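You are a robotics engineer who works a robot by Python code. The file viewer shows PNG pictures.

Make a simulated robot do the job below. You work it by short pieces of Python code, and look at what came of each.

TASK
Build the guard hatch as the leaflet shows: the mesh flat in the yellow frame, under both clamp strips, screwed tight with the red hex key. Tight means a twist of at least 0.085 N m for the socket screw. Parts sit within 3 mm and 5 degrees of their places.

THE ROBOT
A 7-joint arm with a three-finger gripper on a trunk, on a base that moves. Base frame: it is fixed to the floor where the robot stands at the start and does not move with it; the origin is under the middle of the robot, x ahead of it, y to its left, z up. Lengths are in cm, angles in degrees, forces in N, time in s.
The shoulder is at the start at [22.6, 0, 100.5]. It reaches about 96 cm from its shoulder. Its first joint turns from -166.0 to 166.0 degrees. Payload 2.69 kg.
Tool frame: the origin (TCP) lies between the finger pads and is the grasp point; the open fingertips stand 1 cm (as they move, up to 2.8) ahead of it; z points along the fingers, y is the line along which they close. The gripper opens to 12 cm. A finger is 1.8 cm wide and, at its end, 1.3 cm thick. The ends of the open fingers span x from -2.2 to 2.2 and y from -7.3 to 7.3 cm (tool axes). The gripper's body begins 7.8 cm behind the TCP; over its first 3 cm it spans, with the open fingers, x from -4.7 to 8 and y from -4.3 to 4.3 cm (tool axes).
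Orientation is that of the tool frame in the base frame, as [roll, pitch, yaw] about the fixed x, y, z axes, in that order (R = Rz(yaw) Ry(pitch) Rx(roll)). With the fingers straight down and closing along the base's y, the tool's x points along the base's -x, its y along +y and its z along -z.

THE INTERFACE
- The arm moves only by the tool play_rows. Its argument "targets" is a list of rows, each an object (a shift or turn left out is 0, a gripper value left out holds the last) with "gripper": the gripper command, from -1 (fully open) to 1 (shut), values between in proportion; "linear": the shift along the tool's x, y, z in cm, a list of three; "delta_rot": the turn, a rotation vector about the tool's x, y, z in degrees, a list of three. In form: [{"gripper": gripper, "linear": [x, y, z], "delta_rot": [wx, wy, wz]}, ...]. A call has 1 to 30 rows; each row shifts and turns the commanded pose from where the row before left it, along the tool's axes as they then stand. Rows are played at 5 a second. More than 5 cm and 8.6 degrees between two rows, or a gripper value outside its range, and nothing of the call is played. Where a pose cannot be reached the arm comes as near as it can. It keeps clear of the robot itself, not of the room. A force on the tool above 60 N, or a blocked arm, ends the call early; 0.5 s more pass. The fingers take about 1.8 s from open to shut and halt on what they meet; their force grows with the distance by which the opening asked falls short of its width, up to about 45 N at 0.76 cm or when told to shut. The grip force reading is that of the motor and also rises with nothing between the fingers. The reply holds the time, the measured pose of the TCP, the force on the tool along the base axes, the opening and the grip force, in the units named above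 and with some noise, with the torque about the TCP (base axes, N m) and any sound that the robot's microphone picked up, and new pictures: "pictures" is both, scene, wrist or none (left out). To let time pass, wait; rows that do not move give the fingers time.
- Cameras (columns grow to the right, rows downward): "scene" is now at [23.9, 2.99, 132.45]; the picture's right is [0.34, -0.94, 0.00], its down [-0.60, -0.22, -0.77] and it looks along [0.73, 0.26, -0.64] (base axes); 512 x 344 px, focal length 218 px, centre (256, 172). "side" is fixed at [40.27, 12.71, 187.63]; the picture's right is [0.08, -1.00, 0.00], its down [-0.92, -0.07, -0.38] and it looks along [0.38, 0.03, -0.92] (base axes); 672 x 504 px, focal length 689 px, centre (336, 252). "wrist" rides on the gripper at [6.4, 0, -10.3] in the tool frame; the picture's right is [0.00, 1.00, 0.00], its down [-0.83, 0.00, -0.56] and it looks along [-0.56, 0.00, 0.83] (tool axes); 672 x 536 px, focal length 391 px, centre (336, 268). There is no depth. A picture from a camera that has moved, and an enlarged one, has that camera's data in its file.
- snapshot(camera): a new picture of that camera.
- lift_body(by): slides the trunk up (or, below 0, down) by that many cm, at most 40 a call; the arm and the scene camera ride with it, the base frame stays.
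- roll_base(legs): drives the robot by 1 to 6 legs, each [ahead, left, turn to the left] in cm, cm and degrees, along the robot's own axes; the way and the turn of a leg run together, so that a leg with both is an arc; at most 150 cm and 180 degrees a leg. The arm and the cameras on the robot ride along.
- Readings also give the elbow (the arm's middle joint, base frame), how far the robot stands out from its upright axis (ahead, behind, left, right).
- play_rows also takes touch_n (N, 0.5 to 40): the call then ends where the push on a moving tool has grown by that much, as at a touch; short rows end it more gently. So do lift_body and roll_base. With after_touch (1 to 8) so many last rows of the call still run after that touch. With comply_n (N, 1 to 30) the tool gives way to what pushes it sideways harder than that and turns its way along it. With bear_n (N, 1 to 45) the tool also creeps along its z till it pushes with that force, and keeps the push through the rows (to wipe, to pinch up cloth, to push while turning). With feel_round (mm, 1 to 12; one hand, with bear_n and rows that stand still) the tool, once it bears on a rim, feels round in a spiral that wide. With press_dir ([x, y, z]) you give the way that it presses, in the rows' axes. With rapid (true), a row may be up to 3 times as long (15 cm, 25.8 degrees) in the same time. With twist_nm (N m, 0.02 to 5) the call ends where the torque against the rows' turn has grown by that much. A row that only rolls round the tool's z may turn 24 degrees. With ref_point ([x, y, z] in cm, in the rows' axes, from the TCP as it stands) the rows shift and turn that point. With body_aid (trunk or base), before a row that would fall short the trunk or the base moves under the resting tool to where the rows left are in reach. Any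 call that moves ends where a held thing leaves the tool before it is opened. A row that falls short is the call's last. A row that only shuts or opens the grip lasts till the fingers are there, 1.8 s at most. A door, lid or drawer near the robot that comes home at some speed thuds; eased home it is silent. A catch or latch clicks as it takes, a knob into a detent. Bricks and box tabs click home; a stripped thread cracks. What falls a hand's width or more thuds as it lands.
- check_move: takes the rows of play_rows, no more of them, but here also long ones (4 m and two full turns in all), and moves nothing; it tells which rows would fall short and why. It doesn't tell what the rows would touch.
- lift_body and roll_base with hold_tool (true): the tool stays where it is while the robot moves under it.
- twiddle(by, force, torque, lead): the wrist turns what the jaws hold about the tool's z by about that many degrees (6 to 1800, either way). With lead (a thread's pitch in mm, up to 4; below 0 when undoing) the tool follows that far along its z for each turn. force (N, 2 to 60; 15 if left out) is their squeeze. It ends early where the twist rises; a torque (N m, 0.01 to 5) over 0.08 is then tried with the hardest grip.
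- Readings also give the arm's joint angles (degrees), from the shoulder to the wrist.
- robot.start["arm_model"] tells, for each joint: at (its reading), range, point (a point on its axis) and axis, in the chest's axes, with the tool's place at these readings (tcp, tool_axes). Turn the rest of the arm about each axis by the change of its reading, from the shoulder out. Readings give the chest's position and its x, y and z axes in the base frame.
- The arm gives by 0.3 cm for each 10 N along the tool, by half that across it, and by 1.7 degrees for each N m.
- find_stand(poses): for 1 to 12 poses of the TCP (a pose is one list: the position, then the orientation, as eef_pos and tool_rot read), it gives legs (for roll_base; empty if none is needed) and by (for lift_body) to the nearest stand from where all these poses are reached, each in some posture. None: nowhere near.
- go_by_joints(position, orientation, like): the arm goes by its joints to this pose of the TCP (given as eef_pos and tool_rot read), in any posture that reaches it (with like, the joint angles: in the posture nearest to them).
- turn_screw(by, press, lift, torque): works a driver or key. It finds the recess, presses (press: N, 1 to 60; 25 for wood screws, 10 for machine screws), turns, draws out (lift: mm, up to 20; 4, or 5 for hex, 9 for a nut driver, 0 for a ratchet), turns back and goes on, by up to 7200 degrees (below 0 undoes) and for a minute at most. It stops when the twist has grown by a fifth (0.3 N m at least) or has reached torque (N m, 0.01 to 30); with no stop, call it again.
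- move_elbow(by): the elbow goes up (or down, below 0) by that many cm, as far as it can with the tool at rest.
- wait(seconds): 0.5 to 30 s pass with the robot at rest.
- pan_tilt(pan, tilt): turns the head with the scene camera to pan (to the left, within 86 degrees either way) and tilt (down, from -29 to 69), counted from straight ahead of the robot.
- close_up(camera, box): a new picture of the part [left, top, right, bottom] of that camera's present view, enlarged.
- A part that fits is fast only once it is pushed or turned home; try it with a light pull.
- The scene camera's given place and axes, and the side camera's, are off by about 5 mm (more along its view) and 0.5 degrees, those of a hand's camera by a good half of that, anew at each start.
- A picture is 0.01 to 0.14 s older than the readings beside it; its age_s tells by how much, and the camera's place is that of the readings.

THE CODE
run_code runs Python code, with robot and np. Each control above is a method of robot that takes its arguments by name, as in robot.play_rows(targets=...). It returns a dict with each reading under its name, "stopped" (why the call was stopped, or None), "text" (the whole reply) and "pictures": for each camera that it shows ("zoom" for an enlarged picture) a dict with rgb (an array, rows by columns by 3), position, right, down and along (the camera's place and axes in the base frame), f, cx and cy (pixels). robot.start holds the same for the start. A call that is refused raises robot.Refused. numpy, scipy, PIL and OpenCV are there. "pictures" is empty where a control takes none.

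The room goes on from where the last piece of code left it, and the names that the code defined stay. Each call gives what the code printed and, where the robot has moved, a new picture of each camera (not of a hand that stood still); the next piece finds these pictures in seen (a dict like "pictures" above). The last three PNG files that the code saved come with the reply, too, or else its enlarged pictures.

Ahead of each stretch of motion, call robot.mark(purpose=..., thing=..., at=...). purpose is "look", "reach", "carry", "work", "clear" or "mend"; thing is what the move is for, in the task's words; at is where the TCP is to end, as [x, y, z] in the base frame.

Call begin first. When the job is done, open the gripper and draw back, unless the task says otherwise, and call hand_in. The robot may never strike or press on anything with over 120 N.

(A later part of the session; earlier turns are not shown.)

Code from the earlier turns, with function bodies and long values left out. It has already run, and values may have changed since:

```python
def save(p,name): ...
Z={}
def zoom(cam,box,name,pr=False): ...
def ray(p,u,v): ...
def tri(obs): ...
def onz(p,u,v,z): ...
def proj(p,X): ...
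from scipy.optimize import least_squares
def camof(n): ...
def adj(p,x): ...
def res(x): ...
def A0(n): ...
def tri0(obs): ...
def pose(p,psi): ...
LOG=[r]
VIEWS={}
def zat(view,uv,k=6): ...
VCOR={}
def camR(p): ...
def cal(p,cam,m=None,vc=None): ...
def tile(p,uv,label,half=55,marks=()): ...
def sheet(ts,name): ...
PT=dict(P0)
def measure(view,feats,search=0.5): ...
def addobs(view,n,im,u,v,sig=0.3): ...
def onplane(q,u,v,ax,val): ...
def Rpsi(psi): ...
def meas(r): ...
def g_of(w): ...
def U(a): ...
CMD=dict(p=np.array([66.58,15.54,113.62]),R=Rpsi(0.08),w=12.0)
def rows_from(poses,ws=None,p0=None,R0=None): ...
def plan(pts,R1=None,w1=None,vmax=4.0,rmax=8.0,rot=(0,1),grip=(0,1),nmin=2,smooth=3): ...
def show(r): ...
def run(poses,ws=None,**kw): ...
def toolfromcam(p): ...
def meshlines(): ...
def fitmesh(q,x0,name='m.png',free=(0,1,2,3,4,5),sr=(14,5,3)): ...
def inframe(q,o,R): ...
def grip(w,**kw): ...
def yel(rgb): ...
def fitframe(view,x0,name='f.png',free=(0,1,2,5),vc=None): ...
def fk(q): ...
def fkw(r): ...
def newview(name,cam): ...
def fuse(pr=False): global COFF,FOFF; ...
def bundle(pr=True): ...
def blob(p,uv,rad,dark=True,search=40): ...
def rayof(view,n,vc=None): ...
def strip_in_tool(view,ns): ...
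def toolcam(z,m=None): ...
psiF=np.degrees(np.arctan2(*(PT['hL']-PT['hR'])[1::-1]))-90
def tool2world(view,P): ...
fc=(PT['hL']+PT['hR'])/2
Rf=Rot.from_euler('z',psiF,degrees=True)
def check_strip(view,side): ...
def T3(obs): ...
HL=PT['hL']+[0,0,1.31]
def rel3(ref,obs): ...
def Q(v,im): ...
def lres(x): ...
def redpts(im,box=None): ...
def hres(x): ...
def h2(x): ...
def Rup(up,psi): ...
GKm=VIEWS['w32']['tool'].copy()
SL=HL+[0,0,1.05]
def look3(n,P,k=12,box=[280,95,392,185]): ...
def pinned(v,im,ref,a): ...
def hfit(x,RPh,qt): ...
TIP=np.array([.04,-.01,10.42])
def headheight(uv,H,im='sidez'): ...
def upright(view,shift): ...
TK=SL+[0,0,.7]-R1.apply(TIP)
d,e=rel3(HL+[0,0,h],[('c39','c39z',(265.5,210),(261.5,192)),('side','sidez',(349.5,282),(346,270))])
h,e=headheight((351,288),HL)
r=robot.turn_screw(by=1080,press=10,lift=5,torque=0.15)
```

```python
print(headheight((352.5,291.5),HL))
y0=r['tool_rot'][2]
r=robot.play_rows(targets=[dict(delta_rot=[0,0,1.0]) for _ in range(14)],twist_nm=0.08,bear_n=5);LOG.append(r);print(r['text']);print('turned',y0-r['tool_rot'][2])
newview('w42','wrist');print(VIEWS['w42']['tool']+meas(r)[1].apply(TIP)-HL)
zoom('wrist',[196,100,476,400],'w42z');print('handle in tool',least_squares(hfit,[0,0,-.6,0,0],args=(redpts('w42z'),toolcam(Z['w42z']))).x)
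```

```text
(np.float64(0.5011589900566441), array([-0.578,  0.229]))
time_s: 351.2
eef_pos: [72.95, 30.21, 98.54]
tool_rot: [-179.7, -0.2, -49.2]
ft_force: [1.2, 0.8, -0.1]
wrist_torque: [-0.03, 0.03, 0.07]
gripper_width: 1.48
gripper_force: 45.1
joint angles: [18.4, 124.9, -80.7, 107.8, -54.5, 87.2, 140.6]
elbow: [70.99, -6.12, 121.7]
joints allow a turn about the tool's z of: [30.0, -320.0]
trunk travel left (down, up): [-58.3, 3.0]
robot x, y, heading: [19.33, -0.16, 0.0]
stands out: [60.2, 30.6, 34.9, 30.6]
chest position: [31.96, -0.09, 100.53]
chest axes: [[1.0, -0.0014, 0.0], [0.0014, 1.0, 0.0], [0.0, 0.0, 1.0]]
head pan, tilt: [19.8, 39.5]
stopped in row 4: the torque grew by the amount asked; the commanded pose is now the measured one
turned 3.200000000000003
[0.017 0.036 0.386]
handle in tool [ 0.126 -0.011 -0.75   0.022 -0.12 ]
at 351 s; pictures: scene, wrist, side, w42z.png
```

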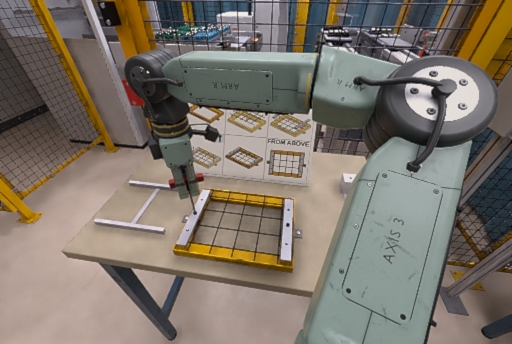

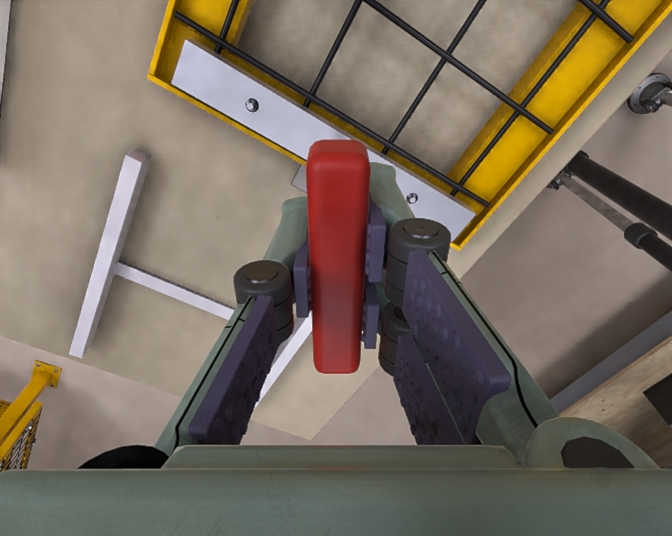

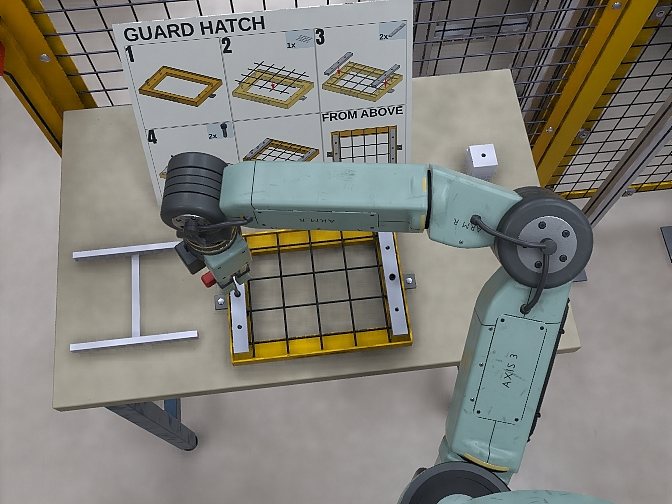

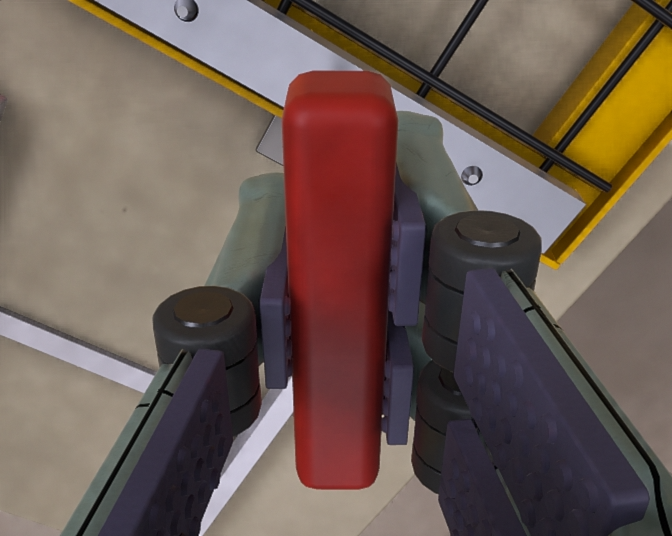

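```python
CMD['p']=VIEWS['w42']['tool'].copy();CMD['R']=meas(r)[1];p0=CMD['p'].copy()
KH=PT['khole']+[.04,0,0]
R1=Rpsi(100.9);TK=KH+[0,0,.9]-R1.apply(TIP)
robot.mark(purpose='carry',thing='red hex key',at=[TK[0],TK[1],GKm[2]])
pa=[(p0+[0,0,z],CMD['R']) for z in(.3,.9)]
keep=dict(CMD);CMD['p']=pa[-1][0]
pb,_=plan([p0+[0,0,5],TK+[-5,2,3.2],TK+[0,0,2],TK],R1,vmax=4,rot=(.2,.95));CMD.update(keep)
print(len(pb),robot.check_move(targets=rows_from(pa+pb))['text'])
r=run(pa+pb)
newview('w43','wrist');newview('c43','scene');print(VIEWS['w43']['tool']+meas(r)[1].apply(TIP)-KH);look3(43,KH+[0,0,1],12)
```

```text
16 every row is in reach
t 355.1 stop None | pos [ 98.88  -7.27 100.95] rot [-179.9, -0.1, -79.1] err [-0.075 -0.246 -0.131] [-0.079 -0.117  0.   ] | F [0.2, 0.1, 0.2] T [0.0, 0.02, -0.02] | w 1.48 44.9 | q [46.2, 110.3, -79.0, 72.6, -73.3, 105.9, 109.8] trunk 3.0
    {"joints allow a turn about the tool's z of": [60.0, -280.0]}
[-0.044 -0.275  0.776]
at 355 s; pictures: scene, wrist, side, w43z.png, c43z.png, sidez.png
```

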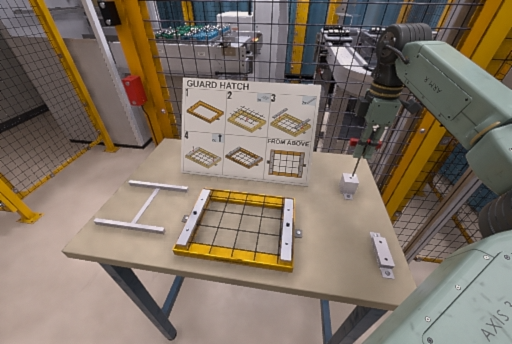

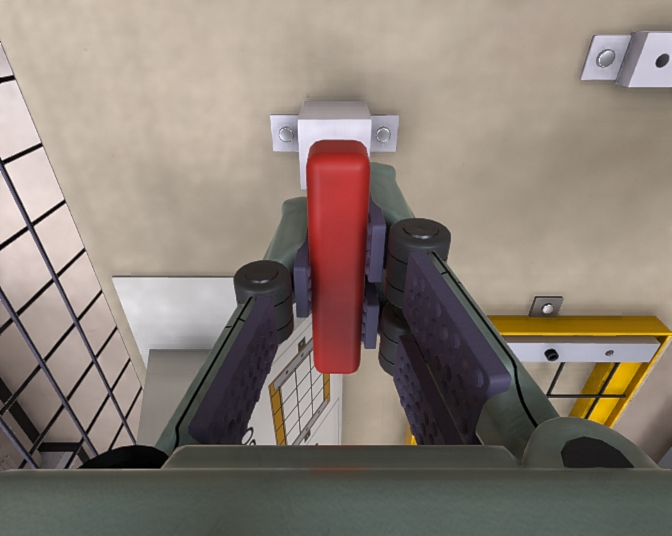

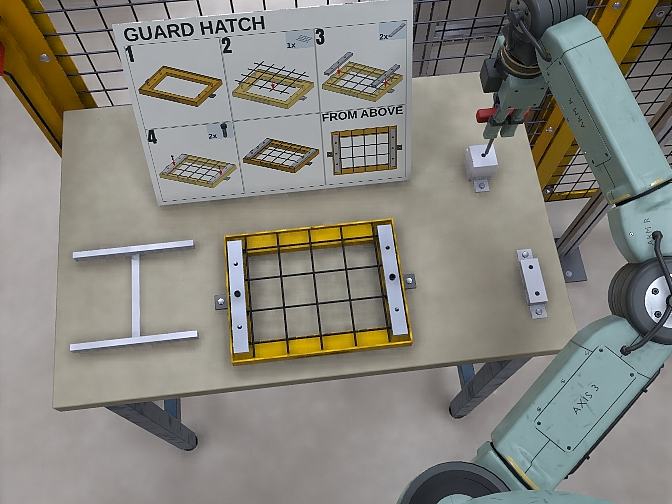

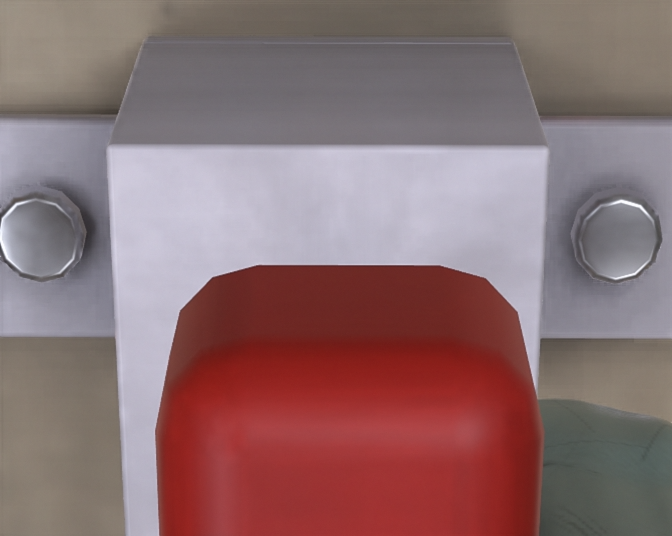

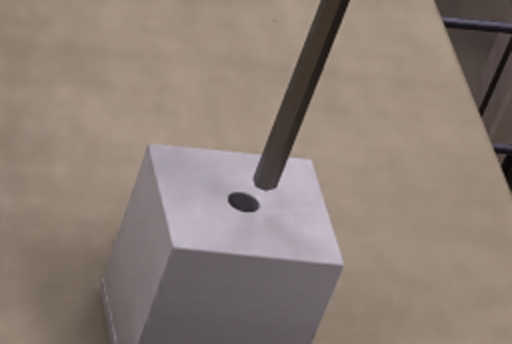

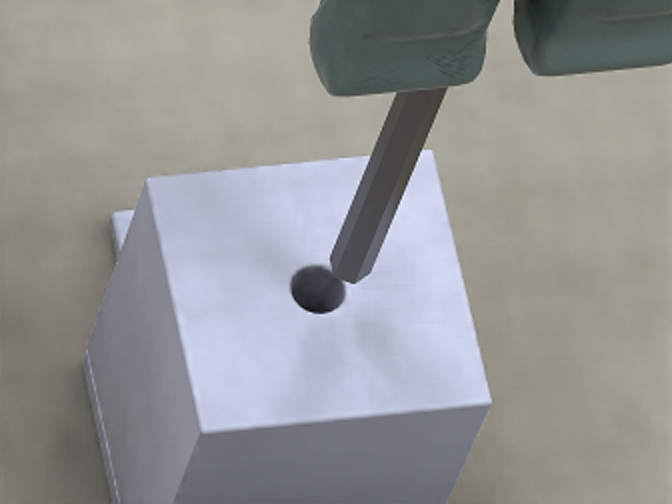

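```python
d,e=rel3(KH,[('c43','c43z',(243.5,202),(265.5,183)),('side','sidez',(318,289),(350.5,266))]);print('tip-hole',d,Rf.inv().apply(d),e)
qt=toolcam(Z['w43z']);a=onplane(qt,107.5,145,2,11.2);b=onplane(qt,548,147,2,11.2);w=np.linalg.norm(a-b);c=(a+b)/2-[w/2,0,0];print(w,'hole in tool',c,'tip-hole',meas(r)[1].apply(TIP-c),Rf.inv().apply(meas(r)[1].apply(TIP-c)))
```

```text
tip-hole [-0.073 -0.293  0.767] [-0.127 -0.274  0.767] [0.011 0.011]
3.953661478447726 hole in tool [-0.165 -0.104 11.2  ] tip-hole [-0.055 -0.218  0.78 ] [-0.095 -0.204  0.78 ]
at 355 s; pictures: none, as the robot has not moved
```

```python
CMD['p']=VIEWS['w43']['tool'].copy();p1=CMD['p']+[.06,.27,0];D=p1[2]-GKm[2];print(D)
r=run([(p1+[0,0,-z],CMD['R']) for z in(.15,.4,.7,1.1,2,3,4,D-.6,D-.3,D-.1,D+.05,D+.15)],touch_n=4)
newview('w44','wrist');newview('c44','scene');print(VIEWS['w44']['tool']-GKm);look3(44,KH+[0,0,1],8)
```

```text
5.254013051803355
t 356.7 stop stopped in row 5: the force on the tool changed by as much as was asked; the commanded pose now lies on the row's line, as far along as the tool got | pos [ 98.95  -6.85 100.21] rot [-180.0, -0.1, -79.2] err [0.    0.164 4.656] [-0.098 -0.019 -0.1  ] | F [-0.4, -0.6, 0.5] T [-0.05, -0.03, 0.03] | w 1.48 45.2 | q [46.2, 109.9, -79.4, 73.6, -73.4, 105.2, 110.6] trunk 3.1
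    {"joints allow a turn about the tool's z of": [60.0, -280.0], 'stopped in row 5': "the force on the tool changed by as much as was asked; the commanded pose now lies on the row's line, as far along as the tool got"}
[-0.132 -0.192  4.526]
at 357 s; pictures: scene, wrist, side, w44z.png, c44z.png, sidez.png
```

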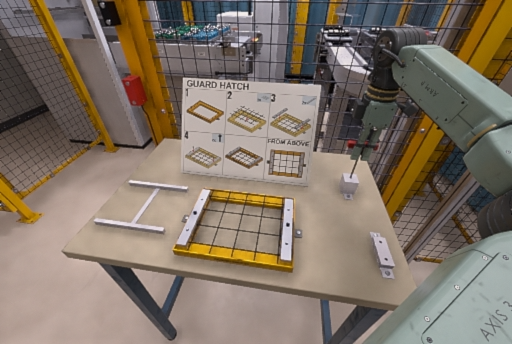

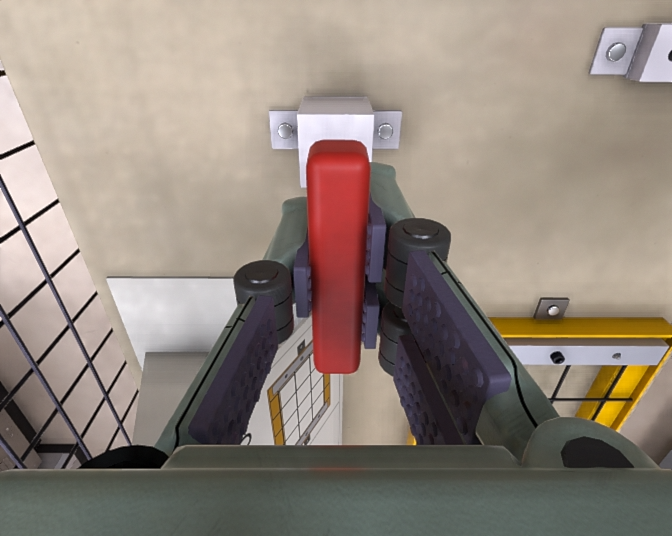

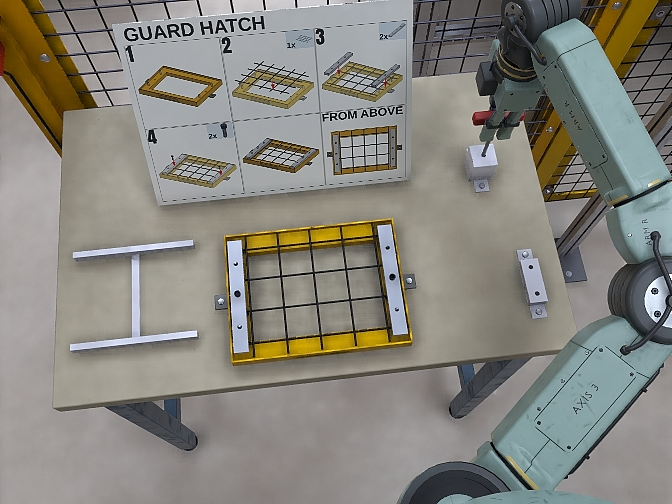

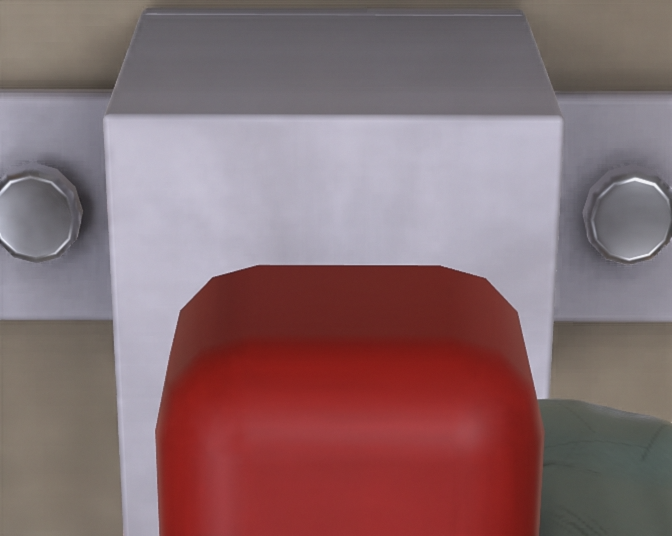

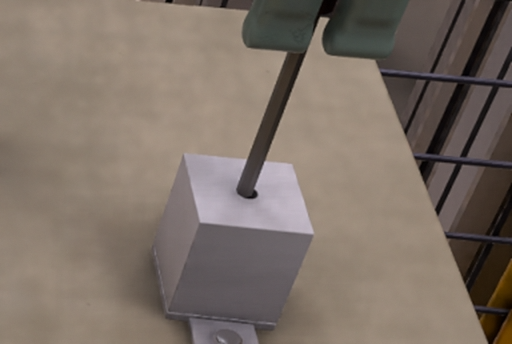

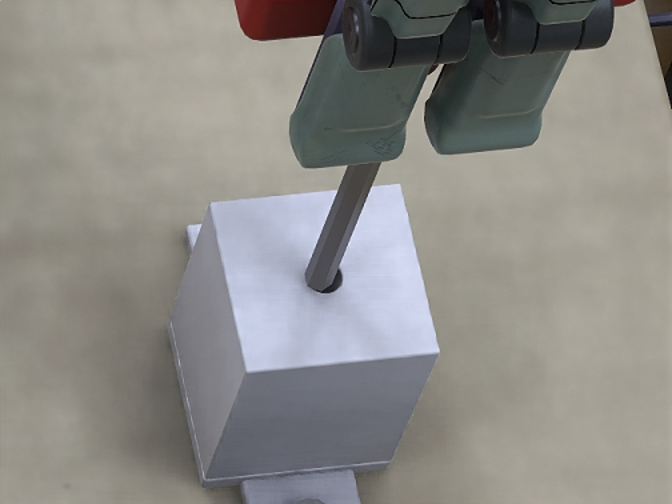

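```python
qt=toolcam(Z['w44z']);a=onplane(qt,104,114,2,10.47);b=onplane(qt,562,116,2,10.47);w=np.linalg.norm(a-b);c=(a+b)/2-[w/2,0,0];o1=meas(r)[1].apply(TIP-c);print(w,'tip-hole',o1)
q=pinned('side','sidez',KH,(324.5,277.5));o2=onplane(q,318.5,279,2,KH[2]+.03)-KH;print(o2)
o=(o1+o2)/2;o[2]=0
CMD['p']=VIEWS['w44']['tool'].copy();p1=CMD['p']-o;D=p1[2]-GKm[2]
robot.mark(purpose='mend',thing='red hex key',at=(p1-[0,0,.5]).tolist())
r=run([(p1+[0,0,-z],CMD['R']) for z in(-.08,-.05,.1,.3,.55)],touch_n=4)
if not r['stopped']:
    robot.mark(purpose='carry',thing='red hex key',at=(p1-[0,0,D]).tolist())
    r=run([(p1+[0,0,-z],CMD['R']) for z in(1.2,2.2,3.2,D-.6,D-.3,D-.1,D+.05,D+.15)],touch_n=4)
newview('w45','wrist');newview('c45','scene');print(VIEWS['w45']['tool']-GKm);look3(45,KH+[0,0,1],8)
```

```text
3.9453719913150778 tip-hole [-0.088  0.207  0.05 ]
[-0.063  0.128  0.03 ]
t 358.1 stop None | pos [98.94 -6.98 99.73] rot [-180.0, 0.0, -79.2] err [-0.017  0.008  0.05 ] [0.098 0.019 0.   ] | F [0.2, -0.8, -0.9] T [-0.01, 0.03, -0.04] | w 1.48 44.8 | q [46.4, 109.5, -79.6, 74.0, -73.6, 104.7, 110.6] trunk 3.1
    {"joints allow a turn about the tool's z of": [60.0, -280.0]}
t 360.5 stop None | pos [99.1 -7.  95.7] rot [-180.0, -0.1, -79.2] err [ 0.143 -0.012  0.146] [0. 0. 0.] | F [0.0, -0.6, 0.1] T [0.0, 0.0, 0.01] | w 1.48 44.7 | q [47.6, 106.5, -81.6, 77.9, -75.4, 101.3, 112.0] trunk 3.1
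    {"joints allow a turn about the tool's z of": [60.0, -280.0]}
[ 0.045 -0.291 -0.057]
at 360 s; pictures: scene, wrist, side, w45z.png, c45z.png, sidez.png
```

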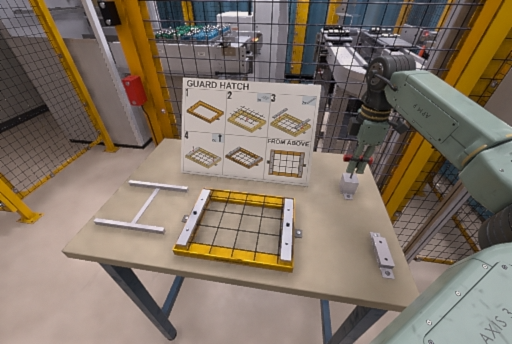

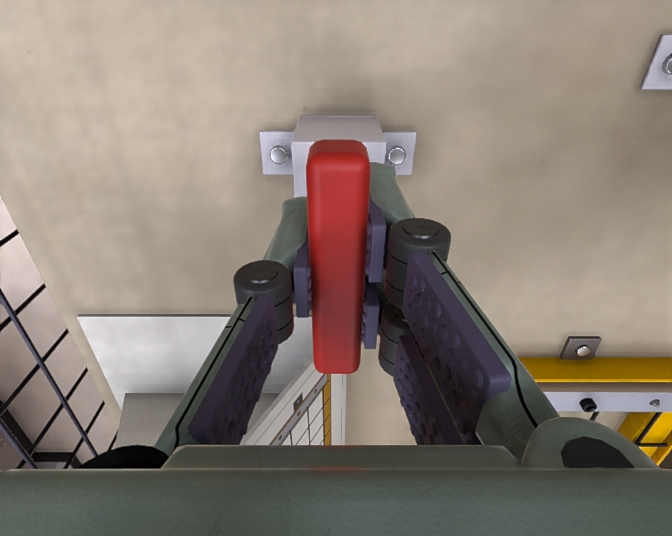

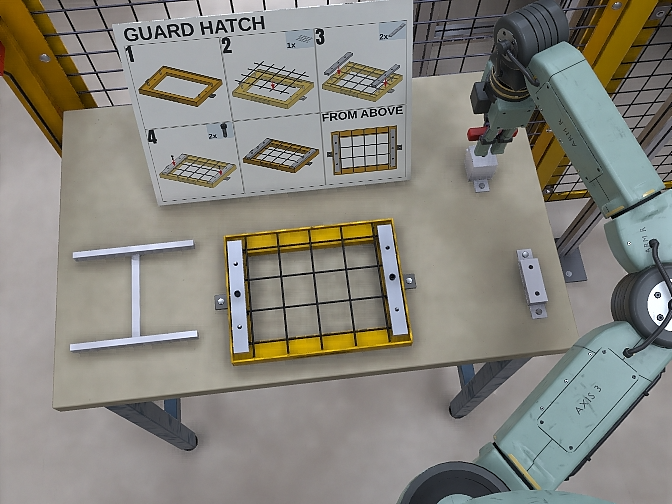

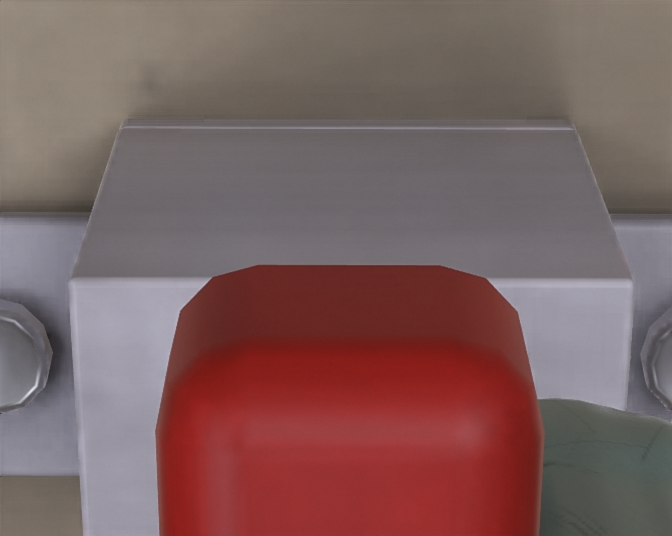

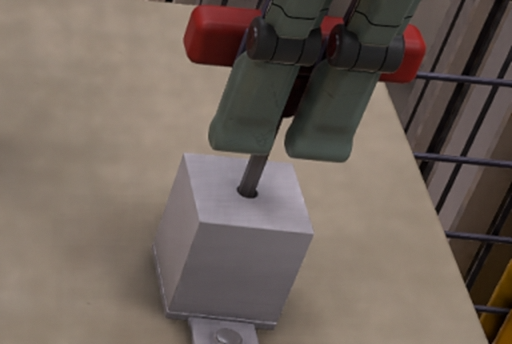

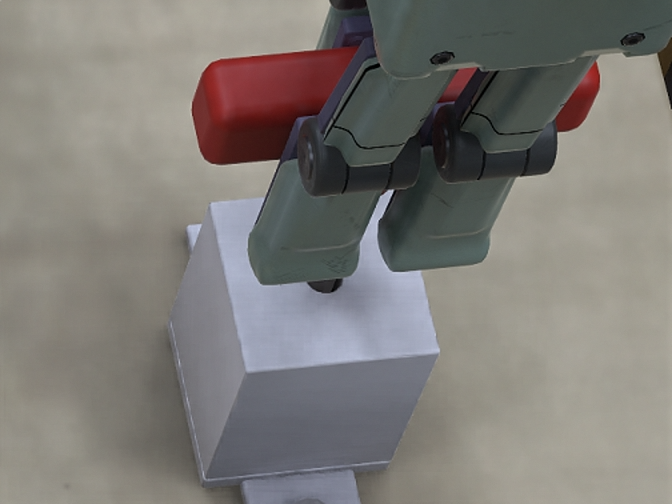

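```python
p0=CMD['p'].copy();E=p0+[-13,-2.5,12]
robot.mark(purpose='clear',thing='red hex key',at=E.tolist())
r=grip(4.5)
pl=plan([p0+[0,0,6],p0+[0,0,10],E],None,12.0,vmax=3.5,grip=(.3,1))
print(robot.check_move(targets=rows_from(*pl))['text'])
r=run(*pl)
newview('c46','scene');newview('side46','side')
x=fitmesh(cal(VIEWS['side46']['pic'],'side',vc=VCOR['side']),[fc[0],fc[1],PT['hL'][2]+.15,0,0,-79.1],free=(0,1,5),sr=(3,2));print('mesh off',Rf.inv().apply(x[:3]-(PT['hL']+PT['hR'])/2),x[5]+90-psiF)
zoom('side',[205,200,435,375],'fin1');zoom('scene',[165,178,315,278],'fin2');zoom('side',[435,112,547,196],'fin3');
print([ (i,k,v) for i,r_ in enumerate(LOG) for k,v in r_.items() if 'sound' in k or 'heard' in k or 'amiss' in k])
```

```text
t 361.2 stop None | pos [99.22 -7.03 95.48] rot [-180.0, -0.1, -79.2] err [ 0.263 -0.042 -0.074] [0. 0. 0.] | F [-0.4, -0.3, -0.1] T [-0.01, 0.0, 0.04] | w 4.45 0.1 | q [47.7, 106.5, -81.7, 78.0, -75.4, 101.2, 112.0] trunk 3.1
    {'mean force': [0.14, 0.13, -0.03], "joints allow a turn about the tool's z of": [60.0, -280.0]}
every row is in reach
t 363.3 stop None | pos [ 85.8   -9.51 107.71] rot [-180.0, -0.1, -79.1] err [-0.157 -0.022  0.156] [-0.   0.   0.1] | F [-1.4, 0.6, -0.2] T [0.0, -0.02, 0.03] | w 11.95 0.1 | q [65.6, 114.9, -65.3, 93.9, -61.7, 110.5, 118.0] trunk 3.1
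    {"joints allow a turn about the tool's z of": [50.0, -290.0]}
mesh [ 75.283  18.441  86.461   0.      0.    -79.019] n 557 rms 0.15
mesh off [0.066 0.024 0.15 ] 0.05317582240957108
[]
at 363 s; pictures: scene, wrist, side, fin1.png, fin2.png, fin3.png
```

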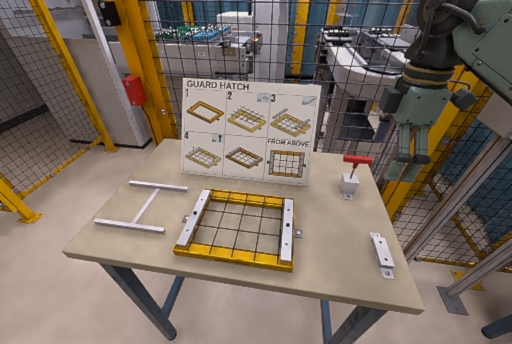

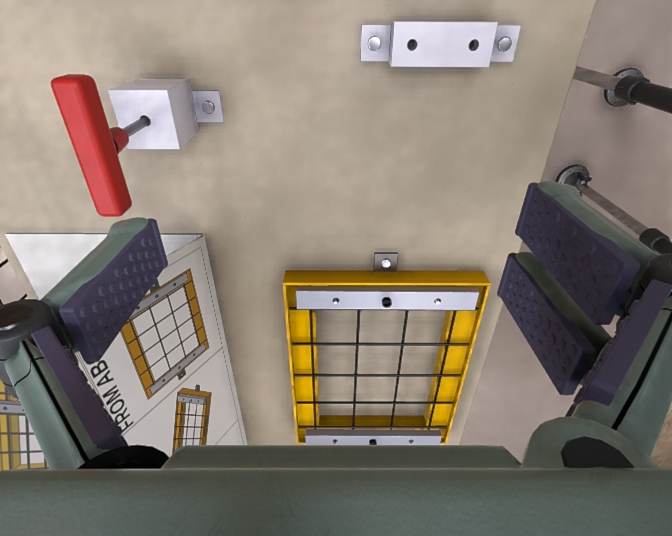

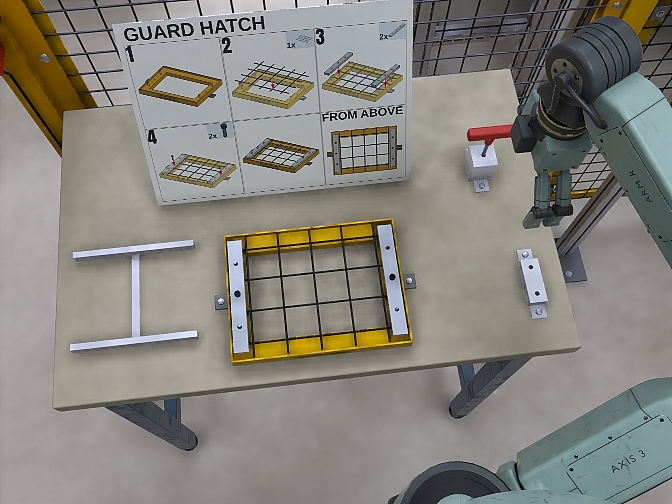

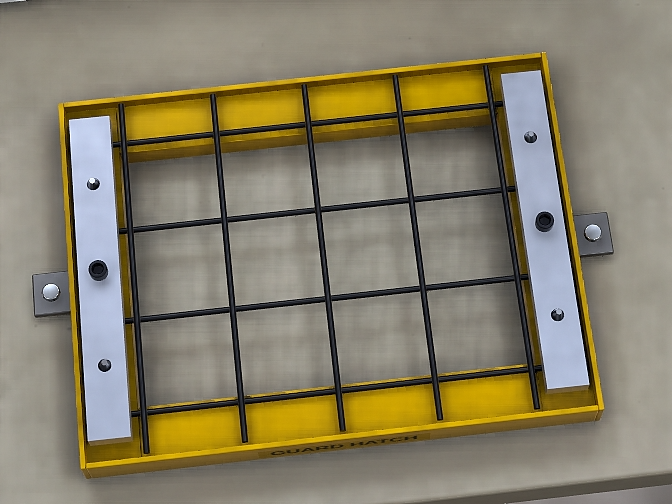

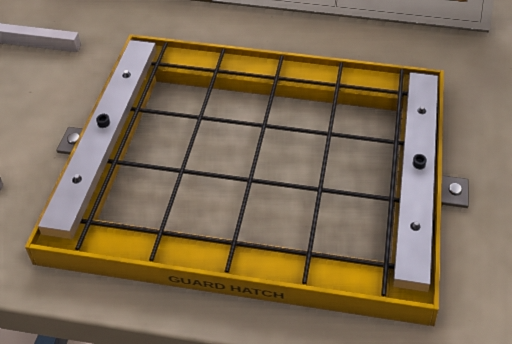

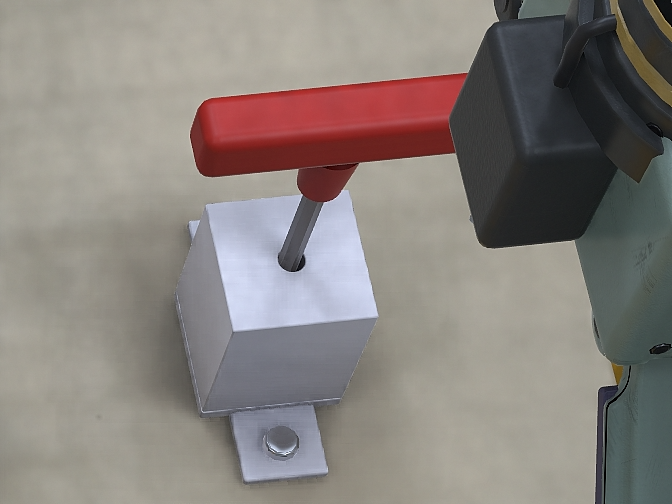

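Request:
hand_in()

```text
Handed in.
```

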